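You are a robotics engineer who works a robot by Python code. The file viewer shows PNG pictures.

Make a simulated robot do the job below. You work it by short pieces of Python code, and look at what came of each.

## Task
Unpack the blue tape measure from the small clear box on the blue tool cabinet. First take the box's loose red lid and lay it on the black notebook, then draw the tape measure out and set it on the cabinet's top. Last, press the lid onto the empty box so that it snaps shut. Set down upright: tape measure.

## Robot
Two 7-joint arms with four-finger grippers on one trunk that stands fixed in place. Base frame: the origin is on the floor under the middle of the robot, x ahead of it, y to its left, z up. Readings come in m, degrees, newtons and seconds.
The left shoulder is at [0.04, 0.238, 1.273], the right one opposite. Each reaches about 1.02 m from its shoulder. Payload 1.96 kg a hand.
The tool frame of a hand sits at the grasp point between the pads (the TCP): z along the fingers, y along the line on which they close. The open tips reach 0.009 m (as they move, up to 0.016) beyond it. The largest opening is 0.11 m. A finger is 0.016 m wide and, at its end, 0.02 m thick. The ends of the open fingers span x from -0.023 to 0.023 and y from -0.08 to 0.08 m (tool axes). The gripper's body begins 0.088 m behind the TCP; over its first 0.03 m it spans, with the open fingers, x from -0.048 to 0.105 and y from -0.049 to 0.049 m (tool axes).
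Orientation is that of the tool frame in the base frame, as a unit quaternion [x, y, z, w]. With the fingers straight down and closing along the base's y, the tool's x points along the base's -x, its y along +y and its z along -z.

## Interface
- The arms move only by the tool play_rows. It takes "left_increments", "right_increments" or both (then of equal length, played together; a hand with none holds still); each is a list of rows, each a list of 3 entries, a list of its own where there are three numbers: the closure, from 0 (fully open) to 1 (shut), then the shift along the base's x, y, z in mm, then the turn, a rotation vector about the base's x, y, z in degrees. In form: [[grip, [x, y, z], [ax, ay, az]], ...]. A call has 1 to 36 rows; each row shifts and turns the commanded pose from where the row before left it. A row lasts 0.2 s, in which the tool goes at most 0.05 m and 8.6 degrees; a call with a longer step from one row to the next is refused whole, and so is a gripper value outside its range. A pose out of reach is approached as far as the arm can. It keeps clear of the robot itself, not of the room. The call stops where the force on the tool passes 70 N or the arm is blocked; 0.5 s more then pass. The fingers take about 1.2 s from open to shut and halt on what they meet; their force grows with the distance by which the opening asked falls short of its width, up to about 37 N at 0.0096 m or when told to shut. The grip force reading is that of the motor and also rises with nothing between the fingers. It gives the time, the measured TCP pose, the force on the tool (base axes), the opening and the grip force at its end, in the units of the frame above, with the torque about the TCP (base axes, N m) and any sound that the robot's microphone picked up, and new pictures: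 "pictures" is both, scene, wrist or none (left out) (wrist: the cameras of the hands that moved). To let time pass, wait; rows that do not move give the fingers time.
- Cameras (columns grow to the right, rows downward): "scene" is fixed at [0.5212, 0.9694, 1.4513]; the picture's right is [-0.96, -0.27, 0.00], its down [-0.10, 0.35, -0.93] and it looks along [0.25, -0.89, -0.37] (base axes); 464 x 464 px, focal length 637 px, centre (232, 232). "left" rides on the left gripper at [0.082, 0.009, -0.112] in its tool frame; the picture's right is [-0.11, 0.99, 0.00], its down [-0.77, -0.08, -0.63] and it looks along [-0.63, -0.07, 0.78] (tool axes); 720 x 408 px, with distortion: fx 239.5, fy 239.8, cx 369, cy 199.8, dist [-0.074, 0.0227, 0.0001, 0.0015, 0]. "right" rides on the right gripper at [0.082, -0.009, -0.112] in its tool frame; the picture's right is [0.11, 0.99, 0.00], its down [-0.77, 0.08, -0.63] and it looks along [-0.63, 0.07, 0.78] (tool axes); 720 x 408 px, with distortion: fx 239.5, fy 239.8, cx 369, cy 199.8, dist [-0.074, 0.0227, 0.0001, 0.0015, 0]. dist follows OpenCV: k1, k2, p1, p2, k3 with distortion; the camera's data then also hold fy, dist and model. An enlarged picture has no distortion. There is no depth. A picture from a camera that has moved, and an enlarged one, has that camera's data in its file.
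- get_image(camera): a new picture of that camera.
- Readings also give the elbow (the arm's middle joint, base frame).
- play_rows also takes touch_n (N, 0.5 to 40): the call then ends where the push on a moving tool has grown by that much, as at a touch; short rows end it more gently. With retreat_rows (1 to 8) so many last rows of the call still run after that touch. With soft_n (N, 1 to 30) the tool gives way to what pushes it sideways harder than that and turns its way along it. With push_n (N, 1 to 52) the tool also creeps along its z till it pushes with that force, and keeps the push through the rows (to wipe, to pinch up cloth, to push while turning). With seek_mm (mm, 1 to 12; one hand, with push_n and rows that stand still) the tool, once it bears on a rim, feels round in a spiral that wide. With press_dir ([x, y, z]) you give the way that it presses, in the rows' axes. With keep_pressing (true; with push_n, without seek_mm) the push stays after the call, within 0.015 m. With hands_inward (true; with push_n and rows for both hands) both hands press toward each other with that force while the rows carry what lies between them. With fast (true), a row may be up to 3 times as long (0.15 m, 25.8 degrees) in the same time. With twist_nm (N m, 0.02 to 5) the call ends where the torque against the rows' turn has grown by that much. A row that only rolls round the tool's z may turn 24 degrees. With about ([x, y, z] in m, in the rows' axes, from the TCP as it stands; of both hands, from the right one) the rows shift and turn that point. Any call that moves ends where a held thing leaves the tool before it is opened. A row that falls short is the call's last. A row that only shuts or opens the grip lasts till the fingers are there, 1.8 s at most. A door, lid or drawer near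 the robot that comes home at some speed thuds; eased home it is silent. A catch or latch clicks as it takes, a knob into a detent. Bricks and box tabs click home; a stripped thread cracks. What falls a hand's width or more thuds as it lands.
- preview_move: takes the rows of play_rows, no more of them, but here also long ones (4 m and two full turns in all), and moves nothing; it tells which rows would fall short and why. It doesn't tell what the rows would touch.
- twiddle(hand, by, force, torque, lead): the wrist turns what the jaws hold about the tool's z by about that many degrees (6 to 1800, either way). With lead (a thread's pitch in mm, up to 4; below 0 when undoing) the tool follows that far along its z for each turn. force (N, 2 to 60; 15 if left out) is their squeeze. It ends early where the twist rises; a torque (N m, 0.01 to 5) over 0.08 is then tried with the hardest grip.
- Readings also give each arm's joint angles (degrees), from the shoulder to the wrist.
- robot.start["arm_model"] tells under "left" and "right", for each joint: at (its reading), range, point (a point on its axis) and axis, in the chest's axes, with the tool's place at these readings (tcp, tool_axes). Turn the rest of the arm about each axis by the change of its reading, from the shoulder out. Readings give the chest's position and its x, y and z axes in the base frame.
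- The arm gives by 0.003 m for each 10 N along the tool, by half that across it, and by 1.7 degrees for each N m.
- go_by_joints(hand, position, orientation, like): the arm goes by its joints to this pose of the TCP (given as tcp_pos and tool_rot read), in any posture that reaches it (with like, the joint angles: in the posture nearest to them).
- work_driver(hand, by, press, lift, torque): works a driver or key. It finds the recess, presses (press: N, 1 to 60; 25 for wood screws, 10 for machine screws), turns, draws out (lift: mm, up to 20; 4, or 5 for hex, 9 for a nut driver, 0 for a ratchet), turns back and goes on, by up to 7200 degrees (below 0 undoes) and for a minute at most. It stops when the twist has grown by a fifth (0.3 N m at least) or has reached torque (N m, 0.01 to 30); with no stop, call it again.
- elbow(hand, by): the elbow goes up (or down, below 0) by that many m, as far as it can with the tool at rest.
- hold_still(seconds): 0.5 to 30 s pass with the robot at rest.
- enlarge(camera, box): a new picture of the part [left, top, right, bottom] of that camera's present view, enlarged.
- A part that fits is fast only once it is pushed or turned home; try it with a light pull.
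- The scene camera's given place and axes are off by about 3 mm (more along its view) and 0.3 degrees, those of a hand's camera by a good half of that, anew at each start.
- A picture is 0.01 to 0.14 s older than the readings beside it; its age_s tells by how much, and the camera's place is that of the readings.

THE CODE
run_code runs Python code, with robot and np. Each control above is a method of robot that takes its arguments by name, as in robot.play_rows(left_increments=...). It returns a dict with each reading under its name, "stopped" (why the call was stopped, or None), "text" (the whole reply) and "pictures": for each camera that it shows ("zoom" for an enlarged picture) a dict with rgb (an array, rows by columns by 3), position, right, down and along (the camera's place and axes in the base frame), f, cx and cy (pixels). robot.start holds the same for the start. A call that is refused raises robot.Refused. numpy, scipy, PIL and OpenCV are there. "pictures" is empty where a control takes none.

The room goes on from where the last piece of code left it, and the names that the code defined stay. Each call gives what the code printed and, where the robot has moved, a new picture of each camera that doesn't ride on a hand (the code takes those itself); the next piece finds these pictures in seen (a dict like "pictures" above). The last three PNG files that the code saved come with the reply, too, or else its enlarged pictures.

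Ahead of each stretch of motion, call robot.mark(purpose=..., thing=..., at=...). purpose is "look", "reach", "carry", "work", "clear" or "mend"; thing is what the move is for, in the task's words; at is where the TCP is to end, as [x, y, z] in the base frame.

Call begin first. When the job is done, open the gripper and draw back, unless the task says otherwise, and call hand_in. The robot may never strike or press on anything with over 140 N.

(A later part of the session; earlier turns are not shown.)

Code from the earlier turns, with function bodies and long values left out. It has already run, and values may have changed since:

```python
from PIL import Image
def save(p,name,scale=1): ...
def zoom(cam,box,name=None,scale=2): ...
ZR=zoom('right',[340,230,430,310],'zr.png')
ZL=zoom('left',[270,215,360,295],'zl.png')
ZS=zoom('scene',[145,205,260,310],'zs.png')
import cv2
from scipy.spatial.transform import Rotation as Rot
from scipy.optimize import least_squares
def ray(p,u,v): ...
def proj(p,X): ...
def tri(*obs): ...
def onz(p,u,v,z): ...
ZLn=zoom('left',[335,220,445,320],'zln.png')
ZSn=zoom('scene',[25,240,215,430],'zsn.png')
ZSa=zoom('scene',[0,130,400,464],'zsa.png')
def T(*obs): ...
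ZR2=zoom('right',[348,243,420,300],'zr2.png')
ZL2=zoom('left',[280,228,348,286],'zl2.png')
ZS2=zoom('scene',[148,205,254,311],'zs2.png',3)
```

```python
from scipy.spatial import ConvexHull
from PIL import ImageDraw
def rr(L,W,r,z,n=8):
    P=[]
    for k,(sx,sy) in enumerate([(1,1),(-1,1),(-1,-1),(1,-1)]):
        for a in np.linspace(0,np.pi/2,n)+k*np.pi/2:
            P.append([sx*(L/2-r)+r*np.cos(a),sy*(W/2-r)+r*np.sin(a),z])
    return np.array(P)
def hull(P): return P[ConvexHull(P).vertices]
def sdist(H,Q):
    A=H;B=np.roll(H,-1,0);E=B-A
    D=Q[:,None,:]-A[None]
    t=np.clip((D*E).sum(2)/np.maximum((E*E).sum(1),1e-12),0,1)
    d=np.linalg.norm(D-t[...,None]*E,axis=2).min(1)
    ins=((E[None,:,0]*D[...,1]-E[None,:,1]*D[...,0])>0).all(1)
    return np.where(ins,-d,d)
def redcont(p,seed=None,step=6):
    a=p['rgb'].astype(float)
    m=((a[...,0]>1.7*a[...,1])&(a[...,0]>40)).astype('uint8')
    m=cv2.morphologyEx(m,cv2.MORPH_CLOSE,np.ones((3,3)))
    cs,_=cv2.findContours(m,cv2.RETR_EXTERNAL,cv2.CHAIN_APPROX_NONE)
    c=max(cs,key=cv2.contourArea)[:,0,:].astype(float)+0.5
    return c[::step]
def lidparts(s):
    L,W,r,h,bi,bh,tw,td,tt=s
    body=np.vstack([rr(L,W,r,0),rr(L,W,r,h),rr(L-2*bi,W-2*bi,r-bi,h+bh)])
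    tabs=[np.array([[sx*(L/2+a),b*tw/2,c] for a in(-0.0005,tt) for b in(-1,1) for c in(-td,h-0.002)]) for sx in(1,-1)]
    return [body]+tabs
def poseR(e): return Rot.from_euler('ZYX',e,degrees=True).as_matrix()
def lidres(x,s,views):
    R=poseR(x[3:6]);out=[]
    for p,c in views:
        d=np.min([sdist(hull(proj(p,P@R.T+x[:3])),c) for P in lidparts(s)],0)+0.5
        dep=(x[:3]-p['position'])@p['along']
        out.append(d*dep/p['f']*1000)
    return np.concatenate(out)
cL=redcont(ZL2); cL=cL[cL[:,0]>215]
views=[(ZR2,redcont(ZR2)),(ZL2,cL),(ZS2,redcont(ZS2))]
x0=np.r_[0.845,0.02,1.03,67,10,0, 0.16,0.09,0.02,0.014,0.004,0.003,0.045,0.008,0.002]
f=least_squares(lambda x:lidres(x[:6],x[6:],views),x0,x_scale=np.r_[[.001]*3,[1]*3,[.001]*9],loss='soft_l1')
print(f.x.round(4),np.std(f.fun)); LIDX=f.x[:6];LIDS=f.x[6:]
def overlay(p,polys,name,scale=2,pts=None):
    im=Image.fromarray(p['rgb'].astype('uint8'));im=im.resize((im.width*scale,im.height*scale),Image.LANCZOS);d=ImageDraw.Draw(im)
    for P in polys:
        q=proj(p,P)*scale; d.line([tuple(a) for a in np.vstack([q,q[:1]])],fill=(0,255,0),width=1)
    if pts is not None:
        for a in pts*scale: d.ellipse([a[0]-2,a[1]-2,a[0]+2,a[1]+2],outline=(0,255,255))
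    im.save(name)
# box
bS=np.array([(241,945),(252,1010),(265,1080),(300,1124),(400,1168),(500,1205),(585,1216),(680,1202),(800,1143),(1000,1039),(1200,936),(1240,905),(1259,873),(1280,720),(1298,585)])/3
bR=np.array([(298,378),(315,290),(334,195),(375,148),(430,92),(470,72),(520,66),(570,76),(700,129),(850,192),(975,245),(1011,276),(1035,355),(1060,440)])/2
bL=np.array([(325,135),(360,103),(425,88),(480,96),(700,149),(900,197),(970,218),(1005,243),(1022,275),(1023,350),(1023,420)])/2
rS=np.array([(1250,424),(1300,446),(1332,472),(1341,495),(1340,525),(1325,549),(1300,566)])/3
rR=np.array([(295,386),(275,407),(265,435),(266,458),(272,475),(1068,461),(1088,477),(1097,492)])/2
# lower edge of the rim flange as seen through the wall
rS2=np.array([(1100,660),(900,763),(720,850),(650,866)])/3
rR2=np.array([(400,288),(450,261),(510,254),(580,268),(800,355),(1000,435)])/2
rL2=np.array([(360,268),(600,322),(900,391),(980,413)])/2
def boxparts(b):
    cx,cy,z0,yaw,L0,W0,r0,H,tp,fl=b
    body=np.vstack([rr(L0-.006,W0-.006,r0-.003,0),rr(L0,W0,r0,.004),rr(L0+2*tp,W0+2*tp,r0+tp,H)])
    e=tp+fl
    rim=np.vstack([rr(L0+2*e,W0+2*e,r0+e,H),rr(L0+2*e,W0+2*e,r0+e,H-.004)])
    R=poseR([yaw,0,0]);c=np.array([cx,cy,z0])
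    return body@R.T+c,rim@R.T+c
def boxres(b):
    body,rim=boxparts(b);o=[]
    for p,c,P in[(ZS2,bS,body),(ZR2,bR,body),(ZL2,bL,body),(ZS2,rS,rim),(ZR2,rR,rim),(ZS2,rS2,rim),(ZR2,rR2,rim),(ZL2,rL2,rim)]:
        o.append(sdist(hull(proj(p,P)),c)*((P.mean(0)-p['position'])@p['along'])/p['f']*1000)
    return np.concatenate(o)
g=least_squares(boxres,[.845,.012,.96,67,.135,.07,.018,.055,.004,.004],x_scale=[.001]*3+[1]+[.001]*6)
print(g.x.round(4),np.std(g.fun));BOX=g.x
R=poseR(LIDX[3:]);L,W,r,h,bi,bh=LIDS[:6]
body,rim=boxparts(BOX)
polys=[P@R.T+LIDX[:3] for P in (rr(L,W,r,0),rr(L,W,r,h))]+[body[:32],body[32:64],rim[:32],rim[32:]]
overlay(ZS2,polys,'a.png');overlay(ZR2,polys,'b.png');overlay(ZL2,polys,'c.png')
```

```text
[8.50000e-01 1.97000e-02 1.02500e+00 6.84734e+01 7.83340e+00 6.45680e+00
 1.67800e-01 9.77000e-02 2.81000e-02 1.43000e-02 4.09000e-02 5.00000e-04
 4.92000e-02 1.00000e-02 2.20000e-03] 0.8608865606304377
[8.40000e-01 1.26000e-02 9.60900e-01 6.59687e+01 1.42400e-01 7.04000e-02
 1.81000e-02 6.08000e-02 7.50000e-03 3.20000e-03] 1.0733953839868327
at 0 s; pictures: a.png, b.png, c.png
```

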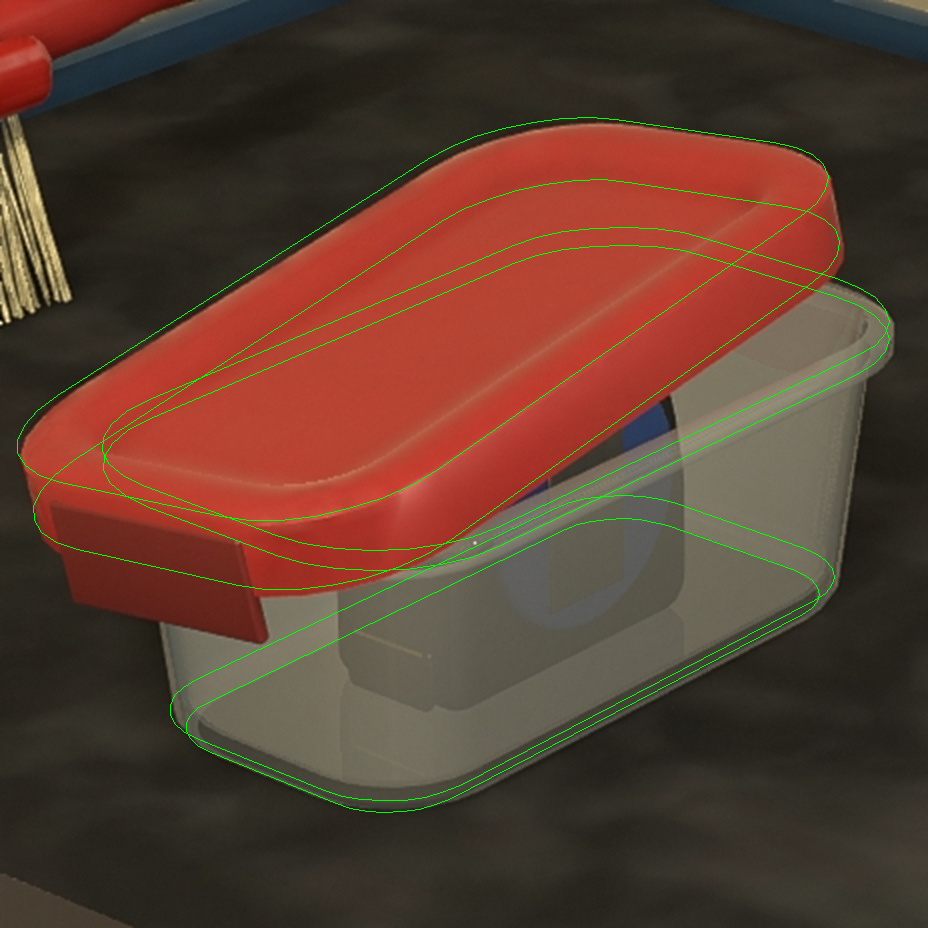

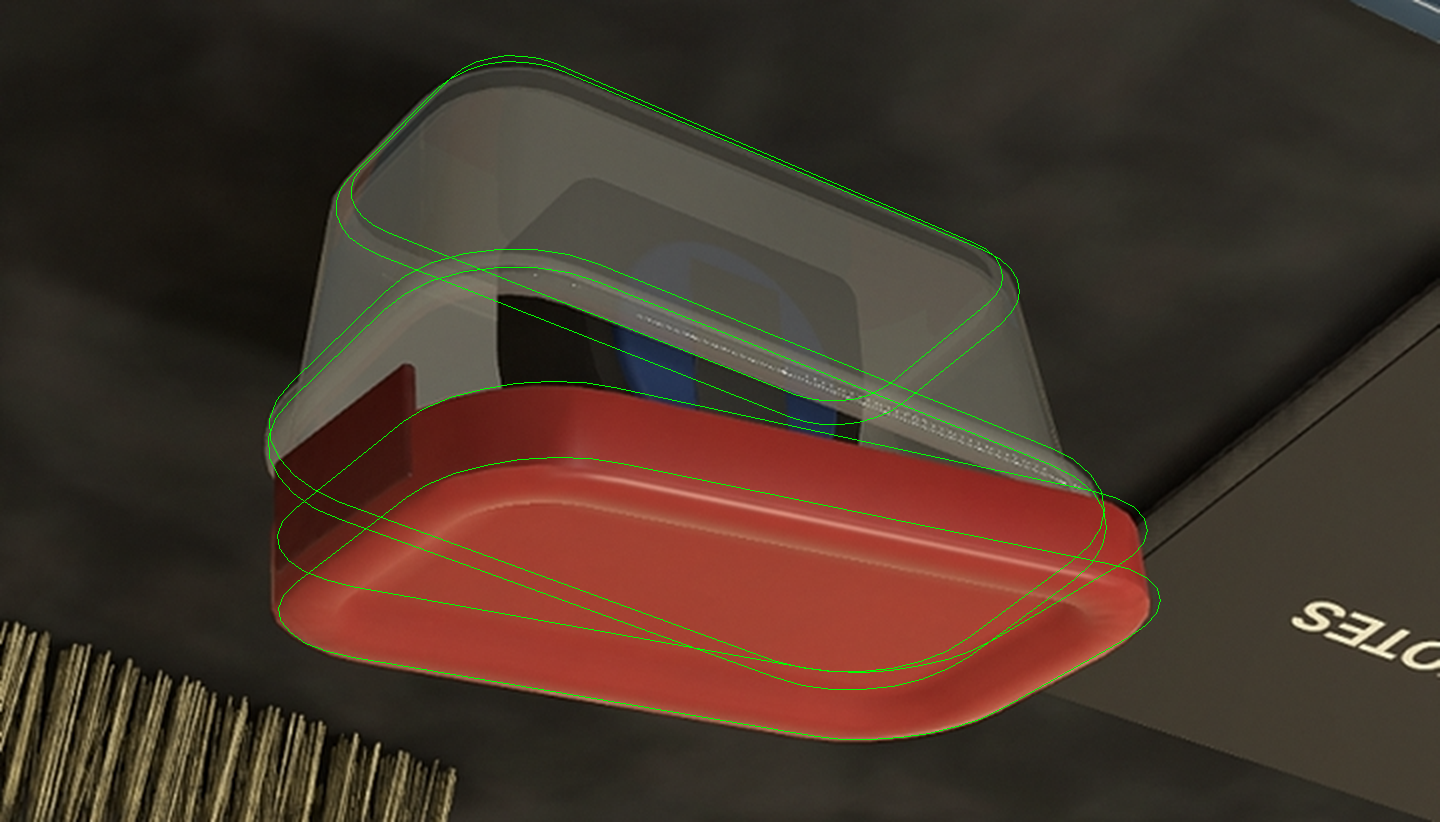

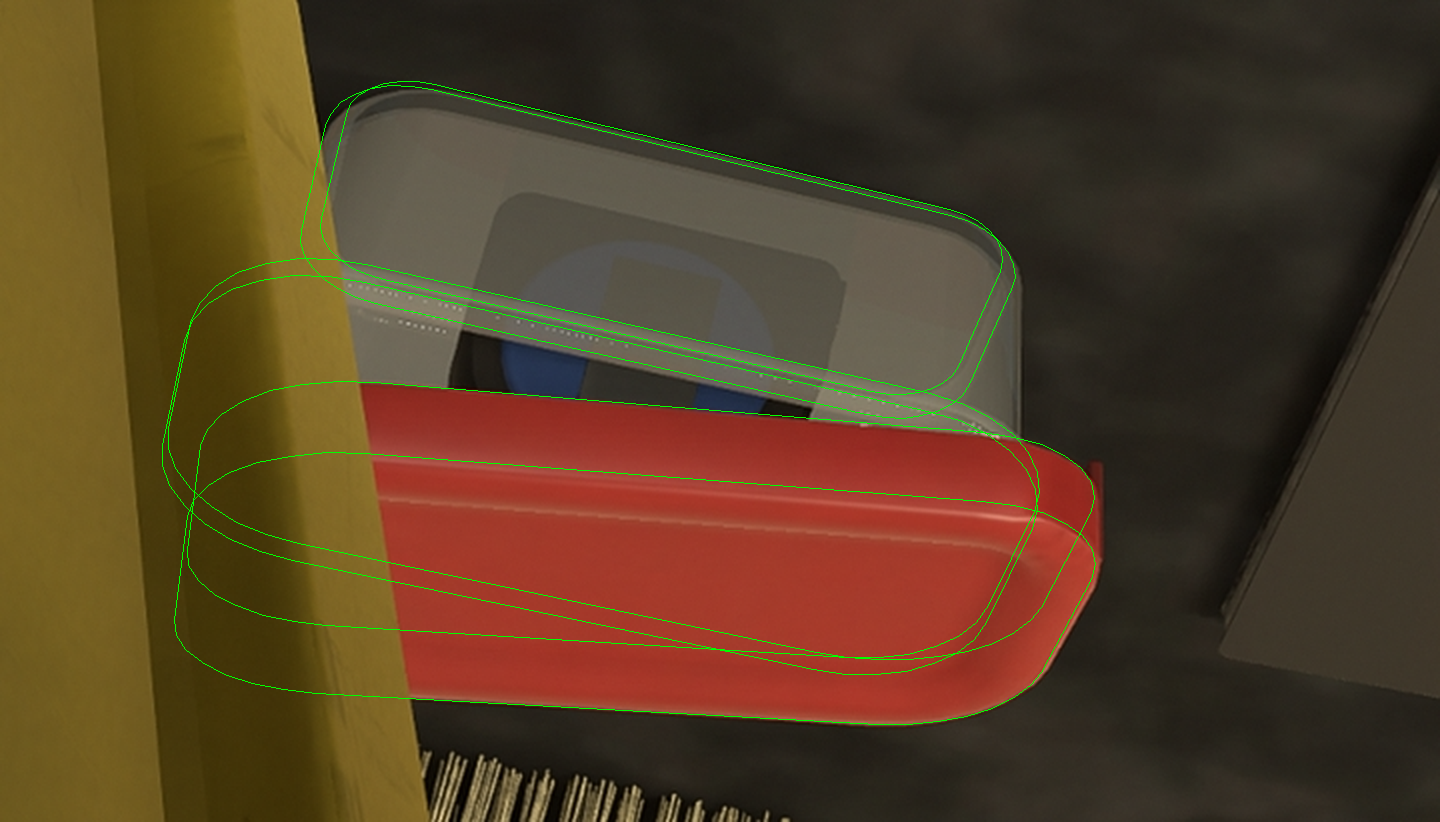

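```python
np.set_printoptions(suppress=True,linewidth=160)
def corr(p,c):
    q=dict(p);A=np.array([p['right'],p['down'],p['along']]).T
    u,_,vt=np.linalg.svd(A);A=u@vt
    B=A@Rot.from_rotvec(np.radians(c[3:6])).as_matrix()
    q['position']=np.array(p['position'])+A@(np.array(c[:3])/1000);q['right'],q['down'],q['along']=B.T
    return q
PTS=[[('L',ZLn,388,443),('S',ZSn,416,240),('L',ZL,1075,603)],[('L',ZLn,735,509),('S',ZSn,53,414),('R',ZR,1254,728)],[('L',ZLn,553,99),('S',ZSn,890,438),('R',ZR,1337,269)],[('L',ZLn,956,191),('S',ZSn,535,659)],[('L',ZLn,669,418),('S',ZSn,293,404),('R',ZR,1249,622)],
 [('L',ZL2,611,254),('R',ZR2,692,255),('S',ZS2,936/1.5,868/1.5)],[('L',ZL2,722,279),('R',ZR2,779,292),('S',ZS2,827/1.5,922/1.5)]]
def trires(obs):
    A=np.zeros((3,3));b=np.zeros(3);rs=[]
    for p,u,v in obs:
        o,d=ray(p,u,v);M=np.eye(3)-np.outer(d,d);A+=M;b+=M@o;rs.append((o,M))
    X=np.linalg.solve(A,b);return X,np.concatenate([M@(X-o) for o,M in rs])*1000
def boxparts(b):
    cx,cy,z0,yaw,L0,W0,r0,H,tp,fl,ft=b
    body=np.vstack([rr(L0-.008,W0-.008,r0-.004,0),rr(L0,W0,r0,.004),rr(L0+2*tp,W0+2*tp,r0+tp,H)])
    e=tp+fl
    rim=np.vstack([rr(L0+2*e,W0+2*e,r0+e,H),rr(L0+2*e,W0+2*e,r0+e,H-ft)])
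    R=poseR([yaw,0,0]);c=np.array([cx,cy,z0])
    return body@R.T+c,rim@R.T+c
def silres(p,c,P): return sdist(hull(proj(p,P)),c)*((P.mean(0)-p['position'])@p['along'])/p['f']*1000
def joint(x):
    C={'S':x[0:6],'L':x[6:12],'R':x[12:18]};lx=x[18:24];ls=x[24:33];b=x[33:44]
    s,l,r_=corr(ZS2,C['S']),corr(ZL2,C['L']),corr(ZR2,C['R'])
    o=[C['S']/[3,3,5,.3,.3,.3],C['L']/[1.7,1.7,2,.17,.17,.17],C['R']/[1.7,1.7,2,.17,.17,.17]]
    o.append(lidres(lx,ls,[(r_,views[0][1]),(l,views[1][1]),(s,views[2][1])])/0.6)
    body,rim=boxparts(b)
    for p,c,P in[(s,bS,body),(r_,bR,body),(l,bL,body),(s,rS,rim),(r_,rR,rim),(s,rS2,rim),(r_,rR2,rim),(l,rL2,rim)]: o.append(silres(p,c,P)/0.4)
    zs=[]
    for P in PTS:
        X,e=trires([(corr(p,C[k]),u/2,v/2) for k,p,u,v in P]);o.append(e/0.5);zs.append(X[2])
    o.append((np.array(zs[:5])-np.mean(zs[:5]))/0.0005)
    o.append([(ls[4]-.004)/.002,(ls[5]-.002)/.002,(b[10]-.004)/.002])
    return np.concatenate(o)
x0=np.r_[np.zeros(18),LIDX,0.167,0.096,0.026,0.014,0.004,0.002,0.049,0.01,0.002,BOX[:10],.004]
sc=np.r_[[1,1,1,.1,.1,.1]*3,[.001]*3,[1]*3,[.001]*9,[.001]*3,1,[.001]*7]
J=least_squares(joint,x0,x_scale=sc,loss='soft_l1',max_nfev=40)
x=J.x;print(x[:18].round(2));print('lid',x[18:24].round(4),x[24:33].round(4));print('box',x[33:].round(4),np.std(J.fun))
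CC={'S':x[0:6],'L':x[6:12],'R':x[12:18]};LIDX=x[18:24];LIDS=x[24:33];BOX=x[33:44]
for P in PTS: print(trires([(corr(p,CC[k]),u/2,v/2) for k,p,u,v in P])[0].round(4))
R=poseR(LIDX[3:]);L,W,r,h,bi,bh=LIDS[:6]
body,rim=boxparts(BOX)
polys=[P@R.T+LIDX[:3] for P in (rr(L,W,r,0),rr(L,W,r,h))]+[body[:32],body[32:64],rim[:32],rim[32:]]
overlay(corr(ZS2,CC['S']),polys,'a.png');overlay(corr(ZR2,CC['R']),polys,'b.png')
```

```text
[ 0.72 -1.02  0.3  -0.06 -0.19 -0.5  -0.71  1.23  0.62  0.17 -0.    0.01  1.15 -1.17  0.26  0.01 -0.07 -0.02]
lid [ 0.8519  0.0193  1.022  68.0297  8.0659  7.451 ] [ 0.1691  0.0987  0.0301  0.0155  0.0045  0.0018  0.0521  0.01   -0.    ]
box [ 0.8414  0.0126  0.959  66.6234  0.1438  0.0725  0.0206  0.0606  0.0066  0.004   0.0028] 0.6120983430730966
[0.9757 0.1147 0.9711]
[1.0293 0.2527 0.9716]
[0.7817 0.1906 0.9707]
[0.8355 0.3286 0.9712]
[0.962  0.2269 0.9725]
[0.8189 0.0101 0.9795]
[0.8278 0.0303 0.9796]
at 0 s; pictures: a.png, b.png
```

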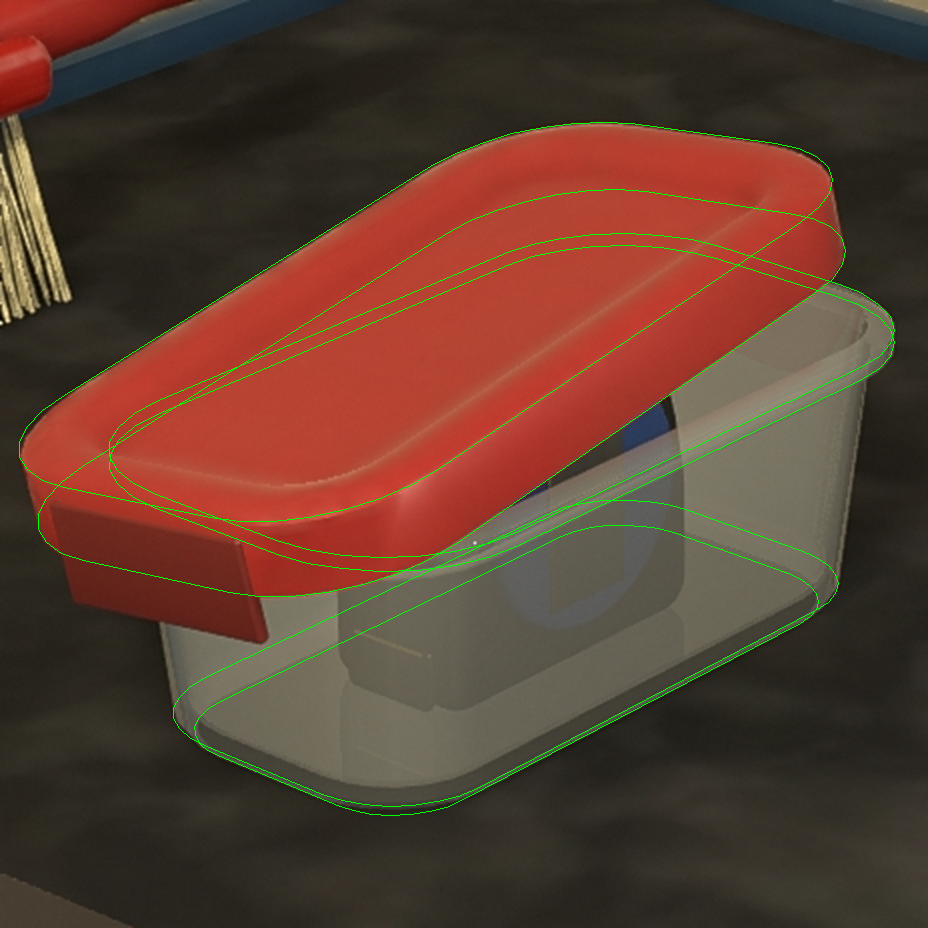

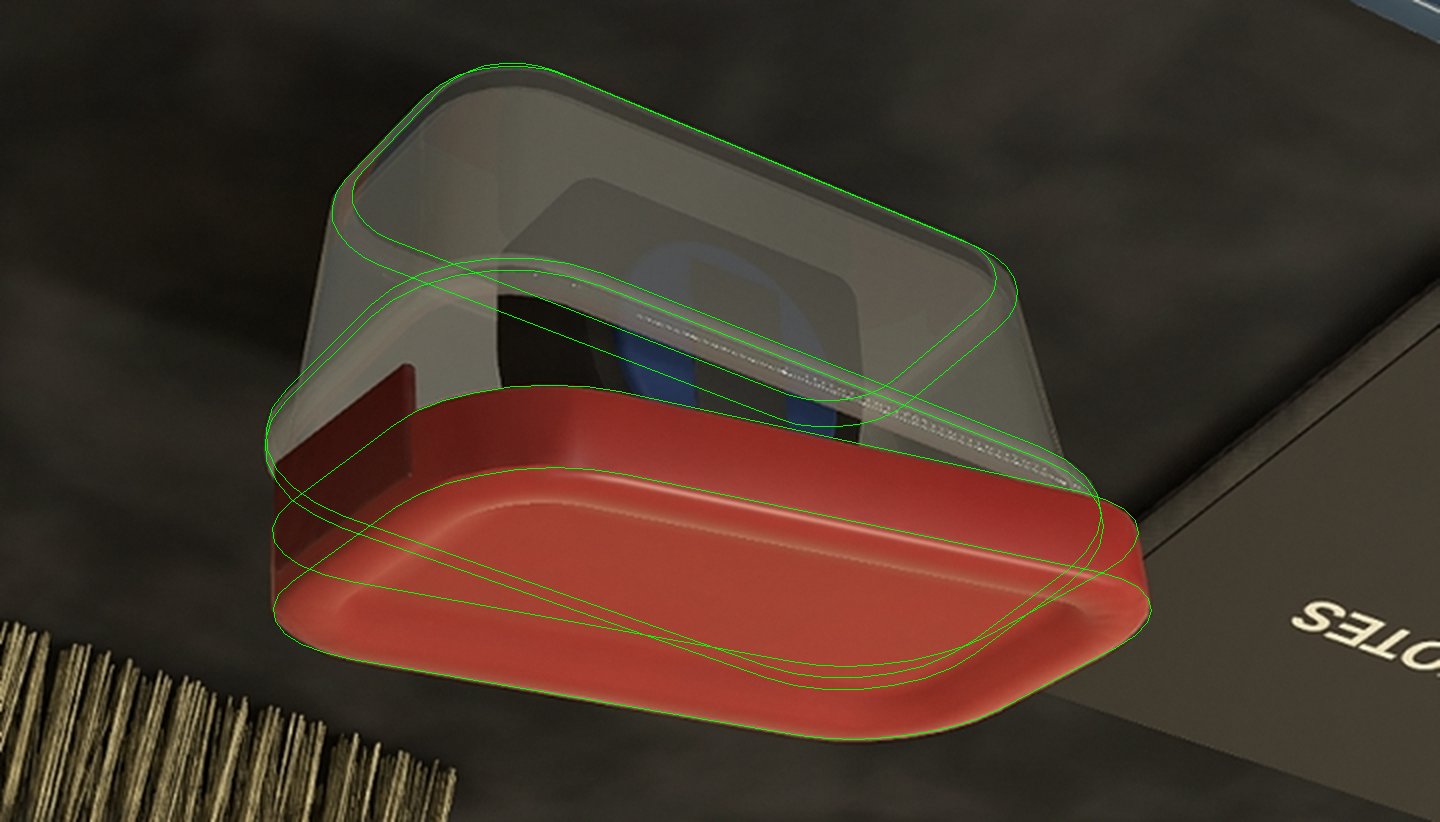

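```python
AM=robot.start['arm_model'];CH=np.array(robot.start['chest position'])
def fk(hand,q):
    m=AM[hand];R=np.eye(3);t=np.zeros(3);pts=[]
    for i in range(7):
        p=np.array(m['point'][i]);a=np.array(m['axis'][i]);a=a/np.linalg.norm(a)
        pts.append(R@p+t+CH)
        Ri=Rot.from_rotvec(a*np.radians(q[i]-m['at'][i])).as_matrix()
        t=R@(p-Ri@p)+t;R=R@Ri
    return R@np.array(m['tcp'])+t+CH,R@np.array(m['tool_axes']).T,np.array(pts)
def ik(hand,p,R,q0):
    rg=np.array(AM[hand]['range'])
    def f(q):
        a,B,_=fk(hand,q);return np.r_[(a-p)*1000,np.degrees(Rot.from_matrix(B@R.T).as_rotvec())*3,(q-q0)*0.005]
    s=least_squares(f,np.clip(q0,rg[:,0]+.1,rg[:,1]-.1),bounds=(rg[:,0],rg[:,1]));return s.x,np.linalg.norm(s.fun[:6])
q=np.array(AM['right']['at'])
for e in (2,10,20,30,40,50):
    q[3]=e;_,_,P=fk('right',q);print(e,np.linalg.norm(P[5]-P[1]).round(4))
zoom('right',[620,245,720,330],'a.png')
zoom('right',[400,130,600,370],'b.png')
zoom('left',[150,130,350,370],'c.png')
```

```text
2 0.787
10 0.7888
20 0.7857
30 0.7768
40 0.762
50 0.7415
at 0 s; pictures: a.png, b.png, c.png
```

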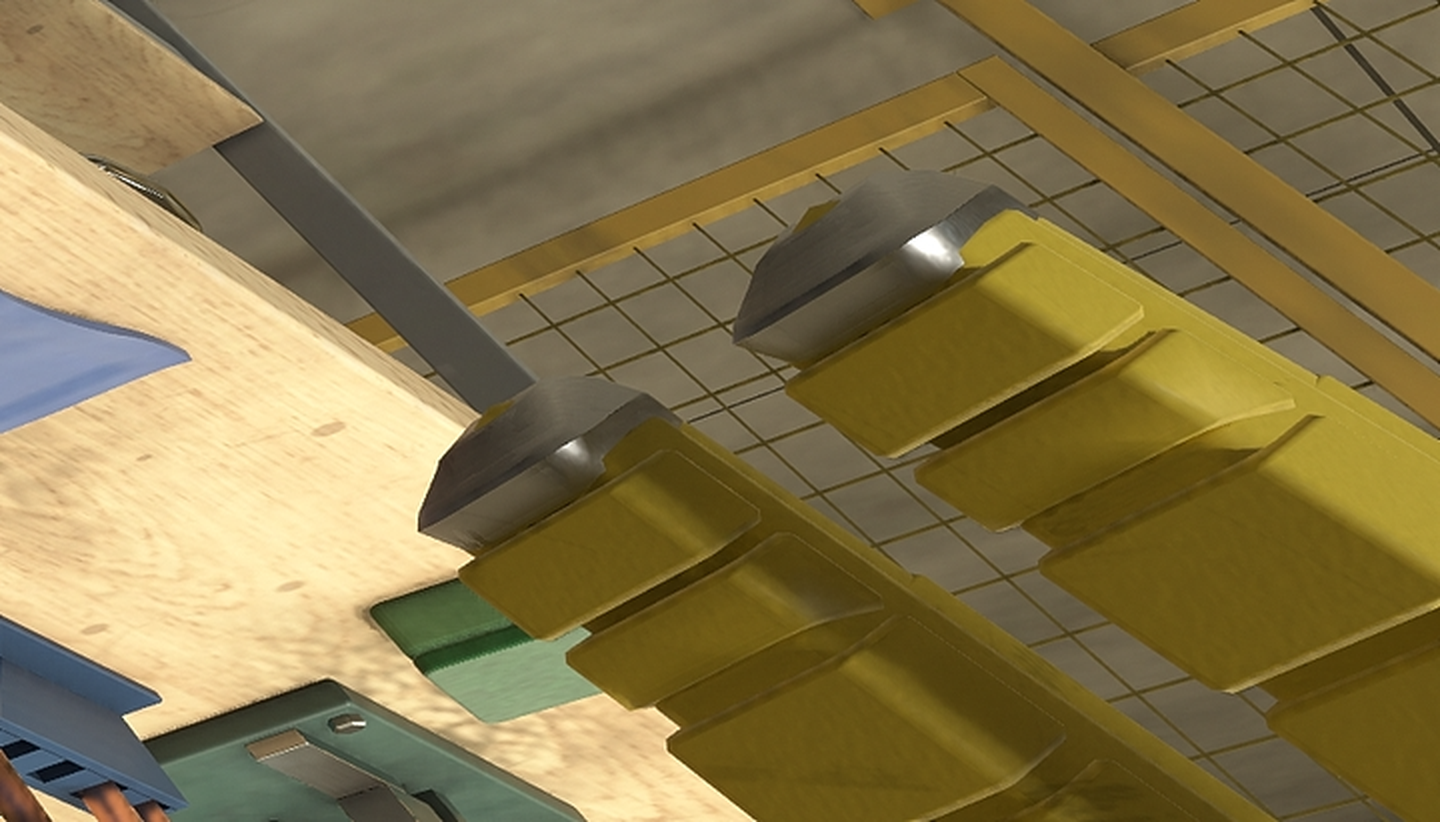

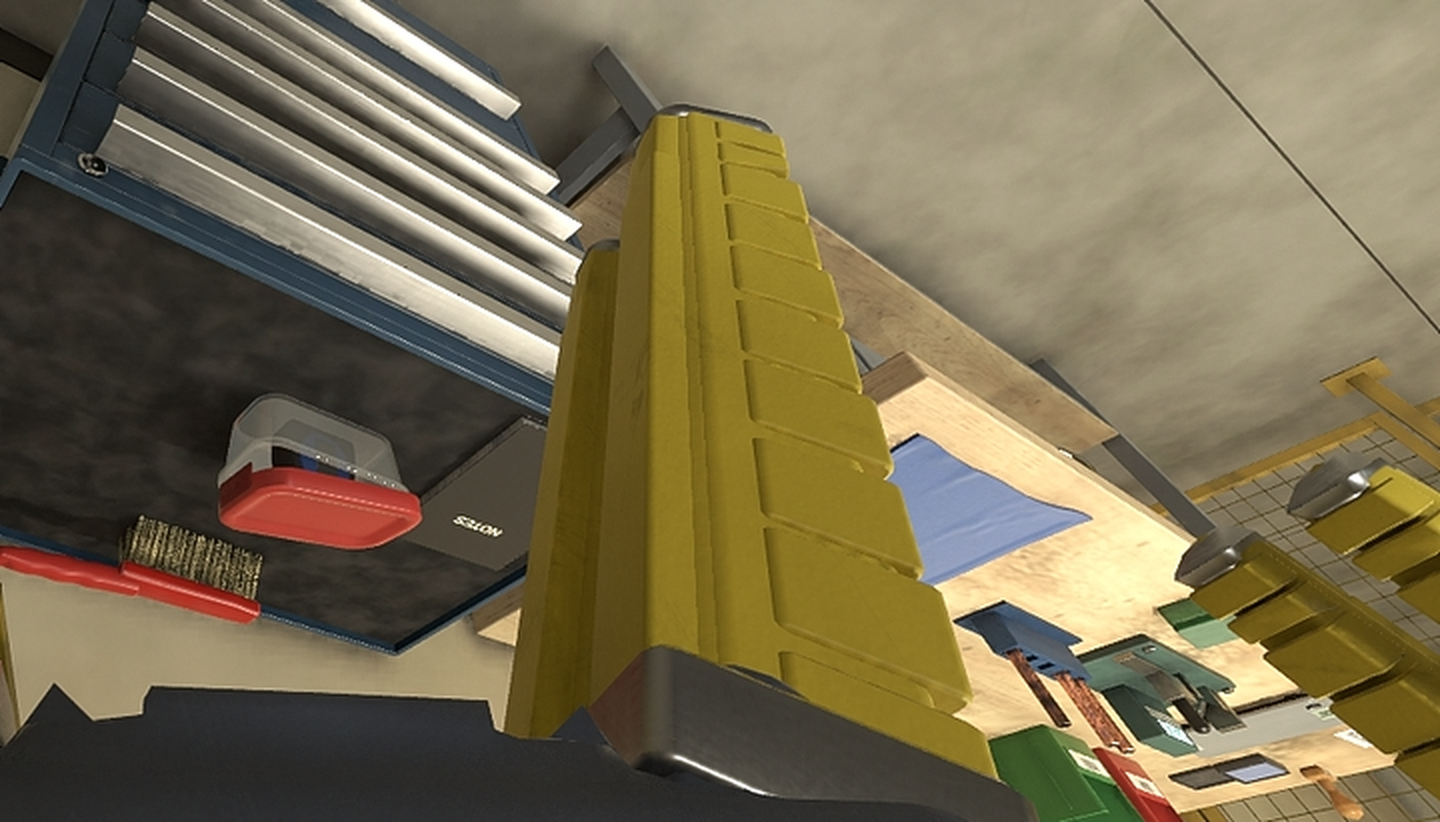

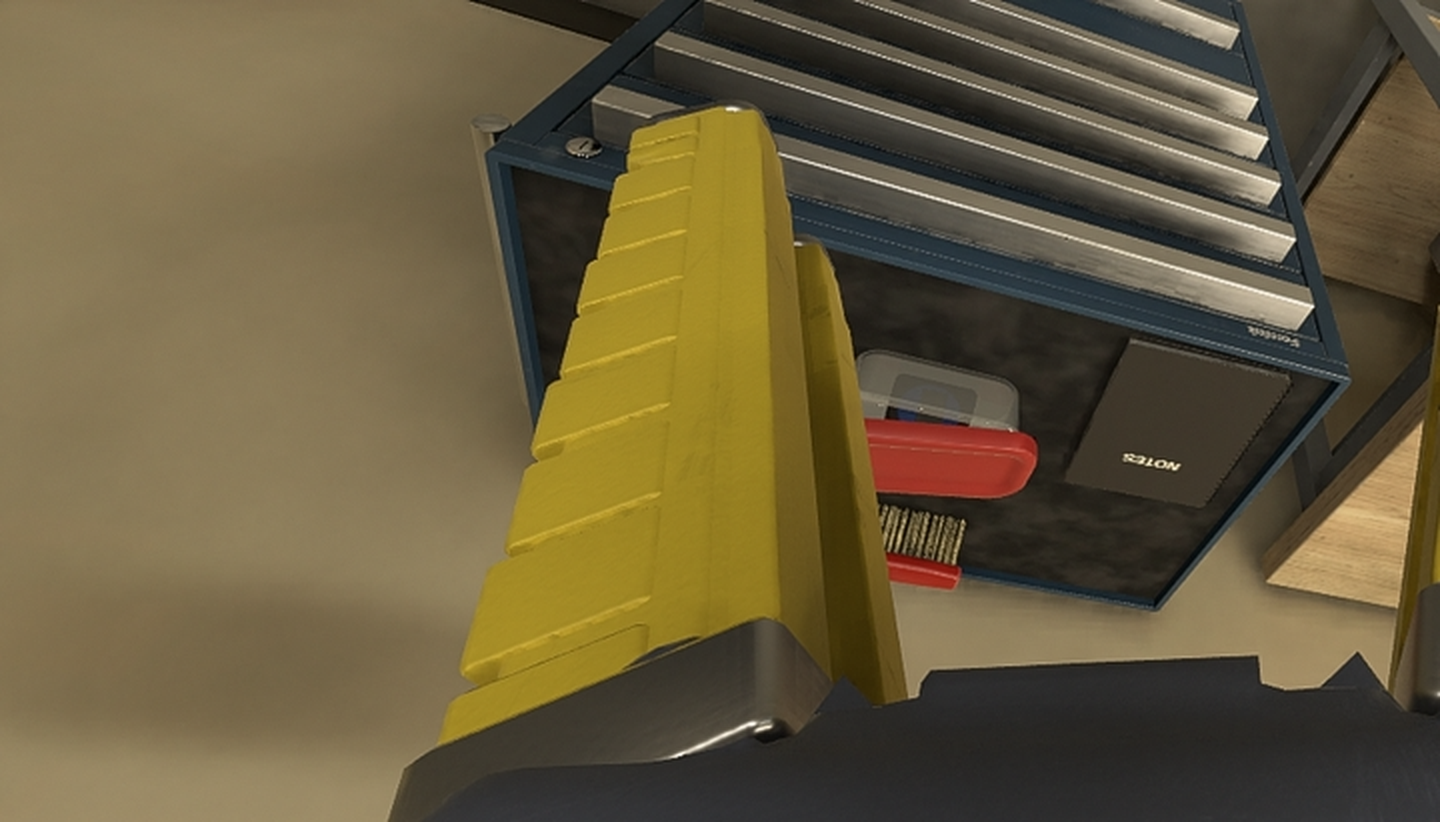

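```python
FB=zoom('right',[400,130,600,370]);FC=zoom('left',[150,130,350,370])
FD=zoom('left',[420,110,620,350],'a.png');FE=zoom('right',[140,110,340,350],'b.png')
def intool(p,st,hand):
    R=Rot.from_quat(st[hand+'_tool_rot']).as_matrix();t=np.array(st[hand+'_tcp_pos']);q=dict(p)
    q['position']=R.T@(p['position']-t)
    for k in('right','down','along'):q[k]=R.T@p[k]
    return q
def onx(p,u,v,x):
    o,d=ray(p,u,v);return (o+d*(x-o[0])/d[0]).round(4)
fb=intool(FB,robot.start,'right');fc=intool(FC,robot.start,'left')
print(fb['position'],fc['position'])
for n,(u,v,xx) in dict(tipcap=(680,104,.021),innertip=(655,118,.023),inner1=(650,200,.023),inner2=(648,400,.023),innerbase=(648,648,.023),
   in_b0=(640,140,.008),in_b1=(622,195,.008),in_b2=(608,420,.008),in_b3=(590,700,.008),outtip=(780,135,.023),outbase=(990,740,.023),
   far0=(578,275,-.022),far1=(560,350,-.022),far2=(535,540,-.022),far3=(505,730,-.022),fartip=(605,240,-.009)).items(): print(n,onx(fb,u/2,v/2,xx))
```

```text
[ 0.08379639 -0.00933009 -0.1127332 ] [ 0.08116275  0.00888996 -0.11168651]
tipcap [0.021  0.0728 0.0145]
innertip [0.023  0.0631 0.0042]
inner1 [ 0.023   0.0523 -0.0212]
inner2 [ 0.023   0.0372 -0.0594]
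innerbase [ 0.023   0.0272 -0.0852]
in_b0 [0.008  0.0738 0.0229]
in_b1 [0.008  0.0625 0.0021]
in_b2 [ 0.008   0.0419 -0.0501]
in_b3 [ 0.008   0.0286 -0.0835]
outtip [0.023  0.0848 0.0025]
outbase [ 0.023   0.0521 -0.0908]
far0 [-0.022   0.069   0.0145]
far1 [-0.022   0.0581 -0.0088]
far2 [-0.022   0.0422 -0.0496]
far3 [-0.022   0.0313 -0.0759]
fartip [-0.009   0.0688  0.0107]
at 0 s; pictures: a.png, b.png
```

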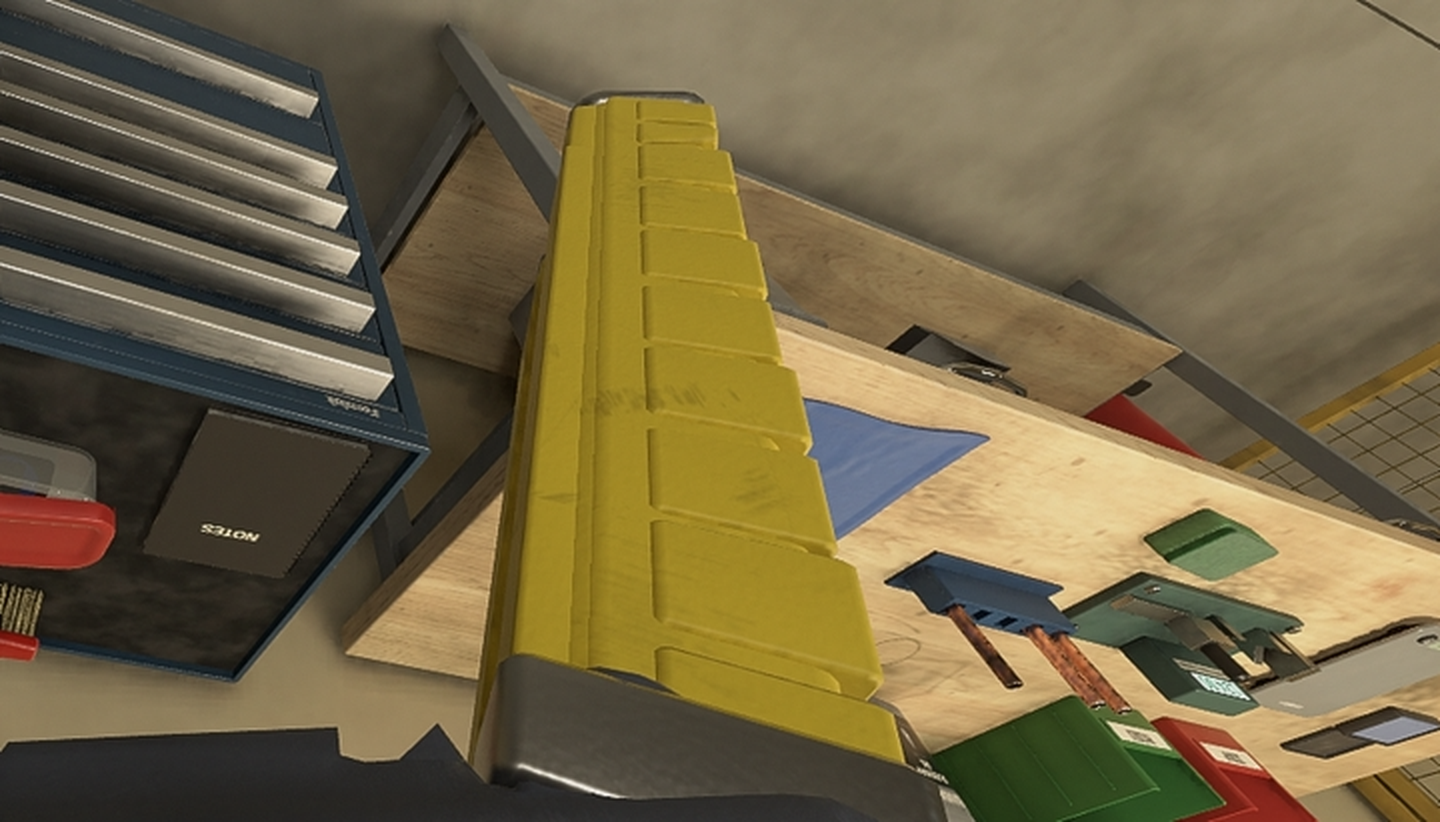

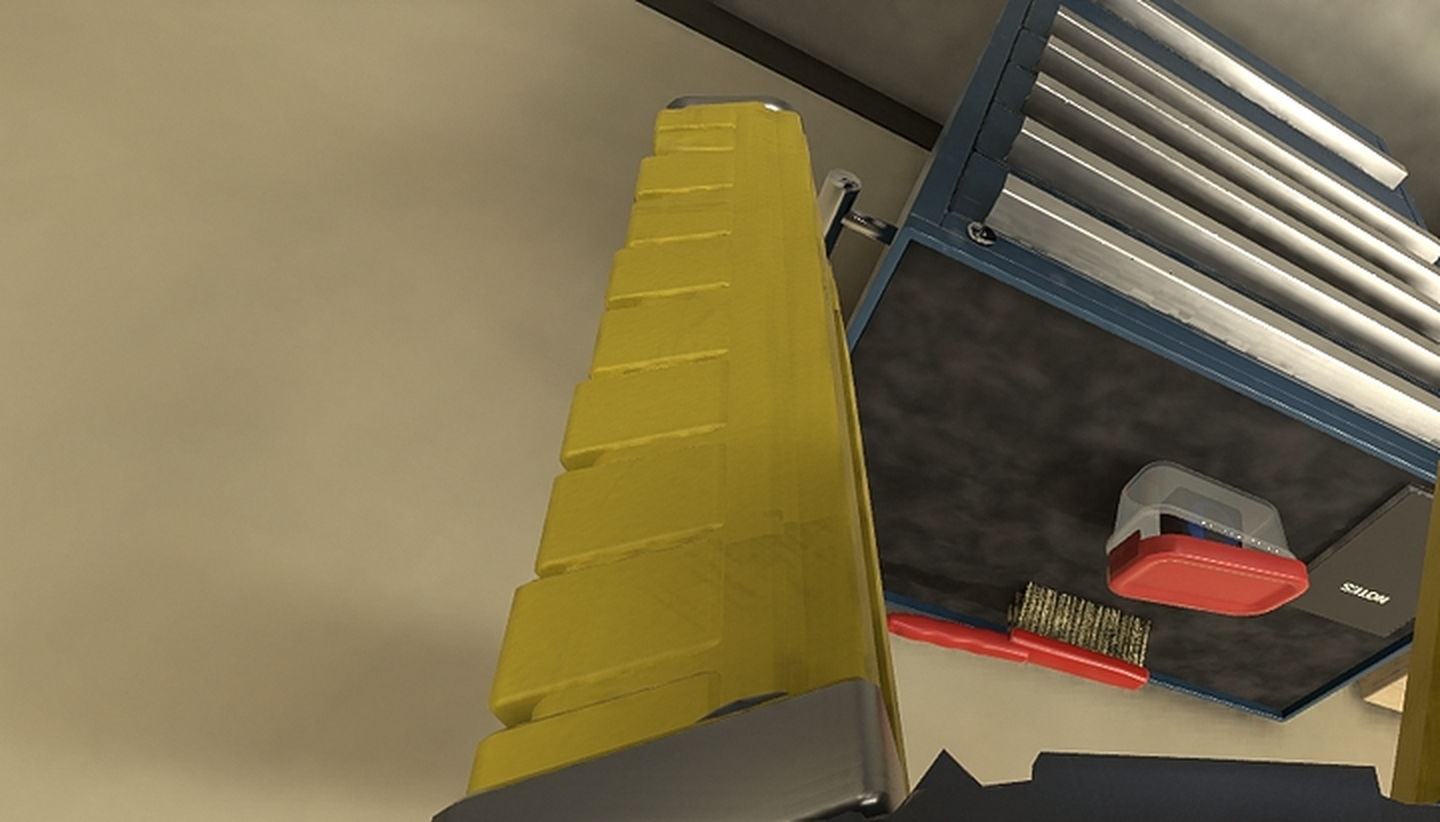

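```python
from scipy.spatial.transform import Slerp
ST=robot.start
def cur(hand='right'):
    return np.array(ST[hand+'_tcp_pos']),Rot.from_quat(ST[hand+'_tool_rot']).as_matrix()
def Rlean(th):
    t=np.radians(th);z=np.array([np.sin(t),0,-np.cos(t)]);x=np.array([np.cos(t),0,np.sin(t)]);return np.array([x,np.cross(z,x),z]).T
def mkrows(wps,g0,hand='right',vmax=0.04,wmax=7.5,start=None,blend=2,minrows=2):
    """wps: list of (p,R,grip). piecewise straight path, smoothed in time (rounded corners, eased ends)."""
    p0,R0=start if start is not None else cur(hand)
    P=[p0]+[np.array(w[0],float) for w in wps];Rs=[R0]+[w[1] for w in wps];G=[g0]+[w[2] for w in wps]
    t=[0]
    for i in range(1,len(P)):
        v=wps[i-1][3] if len(wps[i-1])>3 else vmax
        t.append(t[-1]+max(np.linalg.norm(P[i]-P[i-1])/v,np.degrees(Rot.from_matrix(Rs[i]@Rs[i-1].T).magnitude())/wmax,1e-3))
    t=np.array(t);n=max(int(np.ceil(t[-1])),minrows-blend,1);t=t*n/t[-1]
    sl=Slerp(t,Rot.from_matrix(Rs));P=np.array(P)
    out=[];pp,Rp=p0,Rot.from_matrix(R0);poses=[]
    for k in range(1,n+blend+1):
        ts=np.clip(np.linspace(k-blend,k,21),0,t[-1])
        p=np.array([np.interp(ts,t,P[:,j]).mean() for j in range(3)]);Rk=sl(ts).mean();g=float(np.interp(min(k,t[-1]),t,G))
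        out.append([round(g,4),((p-pp)*1000).round(3).tolist(),np.degrees((Rk*Rp.inv()).as_rotvec()).round(4).tolist()]);pp,Rp=p,Rk;poses.append((p,Rk.as_matrix()))
    mkrows.poses=poses
    return out
def show(r,hand='right'):
    print('t',r['time'],'stopped',r['stopped'],*[f"\n {k}: {r[hand+'_'+k]}" for k in('tcp_pos','tool_rot','force','ft_torque','gripper_width','finger_force','joint angles','elbow')])
    for k in r:
        if not k.startswith(('left_','right_','chest')) and k not in('time','stopped','text','pictures'): print(k,r[k])
def play(rows,hand='right',**kw):
    global ST
    ST=robot.play_rows(**{hand+'_increments':rows},**kw);show(ST,hand);return ST
def longrows(poses,g=0,hand='right'):
    p,R=cur(hand);o=[]
    for a,B in poses:
        o.append([g,((a-p)*1000).tolist(),np.degrees(Rot.from_matrix(B@R.T).as_rotvec()).tolist()]);p,R=a,B
    return o
def reach(p,R,hand='right'): return np.linalg.norm(p-0.2278*R[:,2]-CH-np.array(AM[hand]['point'][1])).round(4)
TH=48
Rg=Rlean(TH); pg=np.array([-0.059,0,0.0155])-Rg@np.array([-0.016,0,-0.010])   # tool in lid frame
def tool_for(lx): 
    R=poseR(lx[3:]);return R@pg+np.array(lx[:3]),R@Rg
G=tool_for(LIDX);PRE=(G[0]-0.045*G[1][:,2]+[0,0,0.015],G[1])
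NB=tool_for([0.894,0.2263,0.9815,12,0,0]);BX=tool_for([BOX[0],BOX[1],1.012,BOX[3],0,0])
for n,w in dict(pre=PRE,g=G,nb=NB,bx=BX).items(): print(n,w[0].round(4),reach(*w))
rows=mkrows([(np.array([0.70,-0.10,1.19]),Slerp([0,1],Rot.from_matrix([cur()[1],G[1]]))(0.75).as_matrix(),0),(PRE[0],PRE[1],0)],0)
print(len(rows))
print(robot.preview_move(right_increments=rows)['text'])
r=robot.preview_move(right_increments=longrows([PRE,G,(G[0]+[0,0,.05],G[1]),(NB[0]+[0,0,.08],NB[1]),NB,(NB[0]+[0,0,.08],NB[1]),(BX[0]+[0,0,.04],BX[1]),BX]));print(r)
```

```text
pre [ 0.8331 -0.0449  1.0973] 0.7583
g [ 0.8403 -0.0166  1.048 ] 0.7697
nb [0.854  0.2178 1.0022] 0.7827
bx [ 0.8252 -0.0249  1.0327] 0.7259
19
every row is in reach
{'stopped': None, 'text': 'every row is in reach', 'every row is in reach': '', 'pictures': {}}
at 0 s; pictures: scene
```

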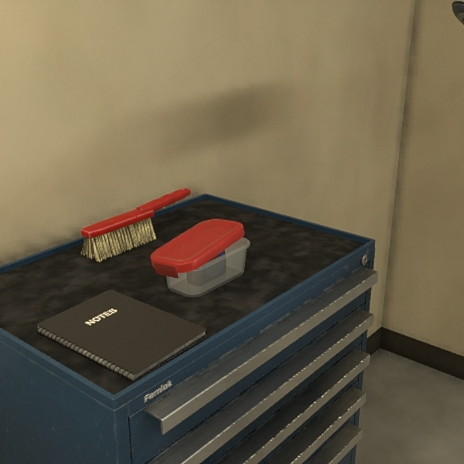

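```python
robot.mark(purpose='reach',thing='red lid',at=G[0].round(4).tolist())
r=play(rows,pictures='wrist');W1=r['pictures']['right'];save(W1,'a.png',2);ST1=r
print(PRE[0],Rot.from_matrix(PRE[1]).as_quat())
ZS3=zoom('scene',[140,130,320,310],'b.png')
```

```text
t 4.3 stopped None 
 tcp_pos: [0.8329, -0.0463, 1.0967] 
 tool_rot: [0.794, 0.501, 0.248, -0.239] 
 force: [-0.2, -0.3, -0.4] 
 ft_torque: [-0.01, 0.02, -0.02] 
 gripper_width: 0.1098 
 finger_force: 0.1 
 joint angles: [79.3, 11.1, -54.2, 41.7, -118.9, 93.2, -68.8] 
 elbow: [0.4735, -0.2995, 1.2101]
right joints allow a turn about the tool's z of [250.0, -100.0]
[ 0.8330967  -0.04488364  1.09728122] [ 0.79450373  0.4993581   0.25036796 -0.23816213]
at 4 s; pictures: scene, a.png, b.png
```

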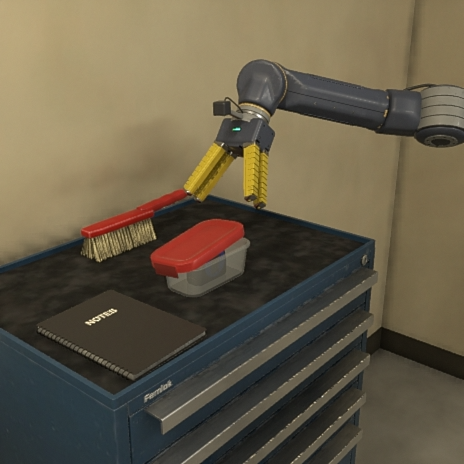

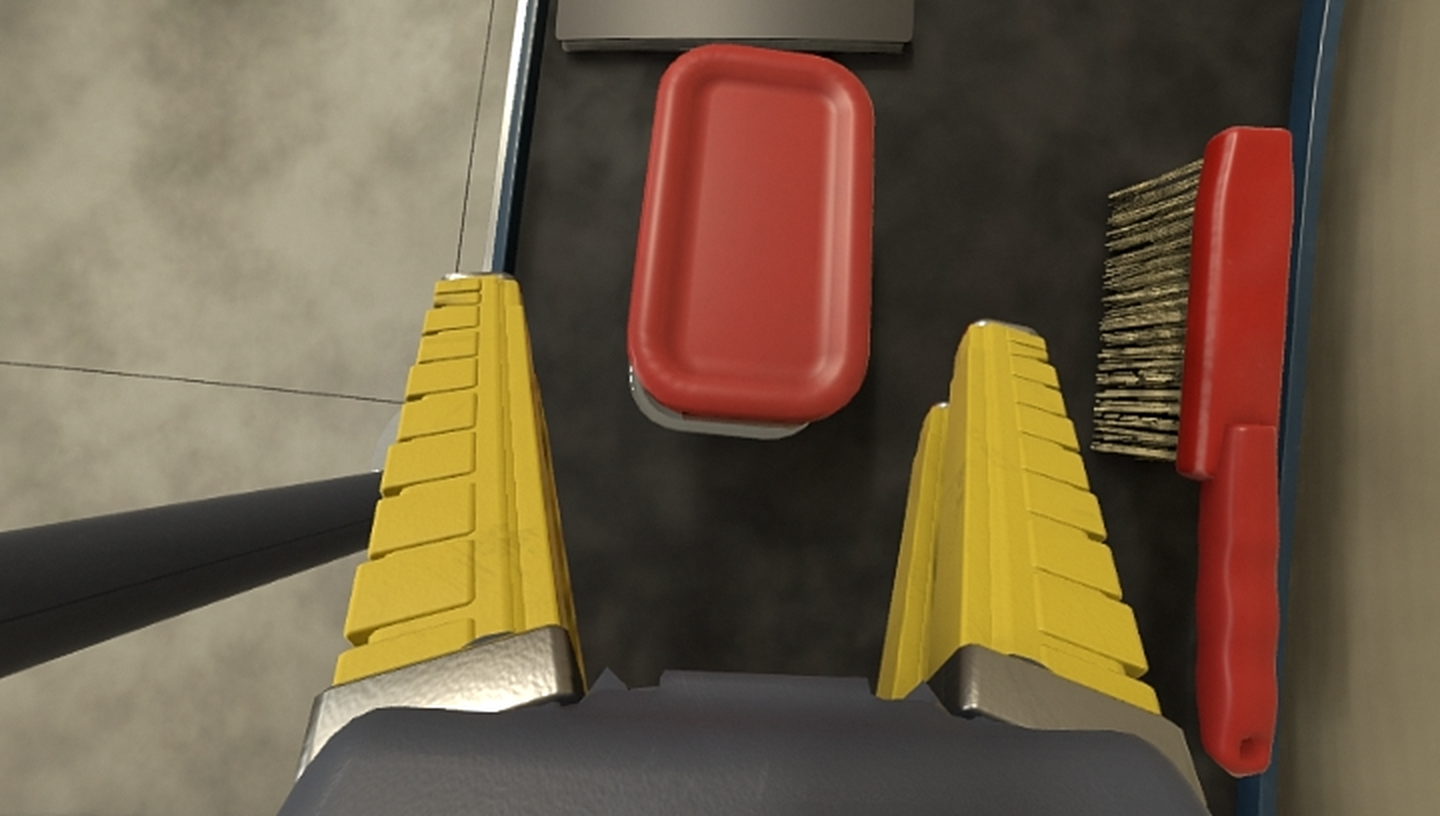

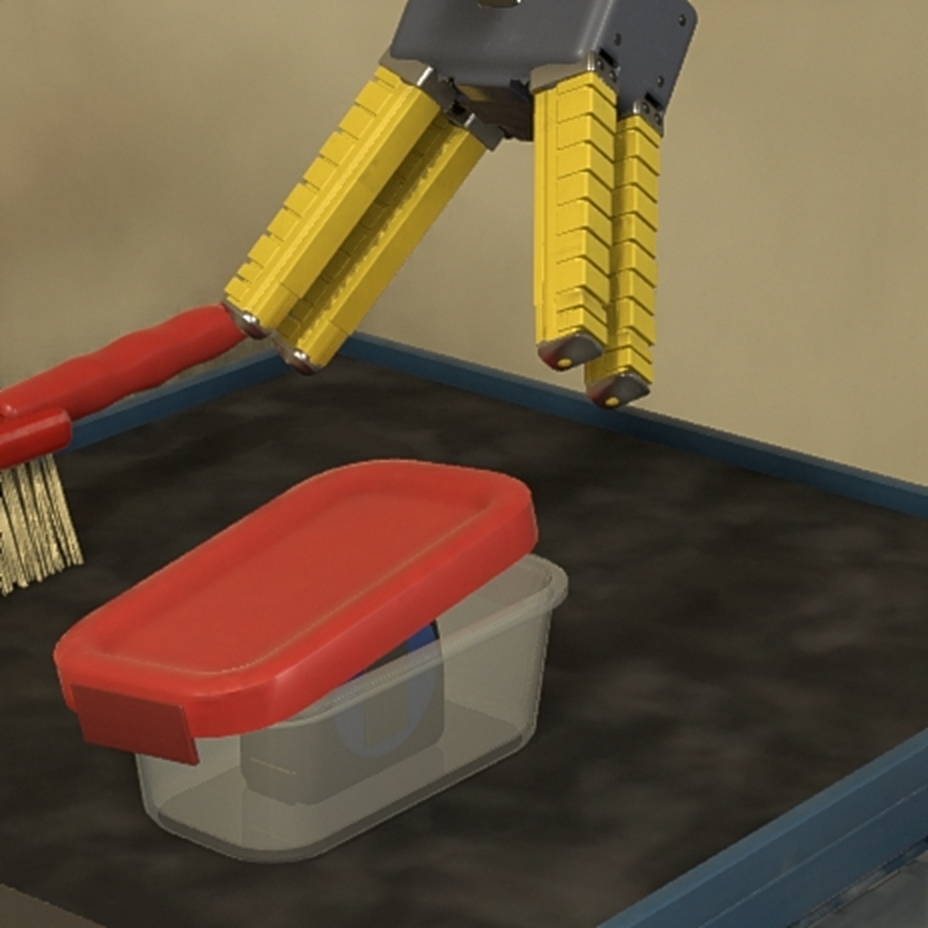

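```python
ZR3=zoom('right',[290,10,460,230],'c.png')
cR3=redcont(ZR3,step=7)
print(cR3.min(0),cR3.max(0))
ZS4=zoom('scene',[178,145,278,245],'a.png')
ZL3=zoom('left',[270,250,340,320],'b.png')
```

```text
[248.5  25.5] [473.5 381.5]
at 4 s; pictures: c.png, a.png, b.png
```

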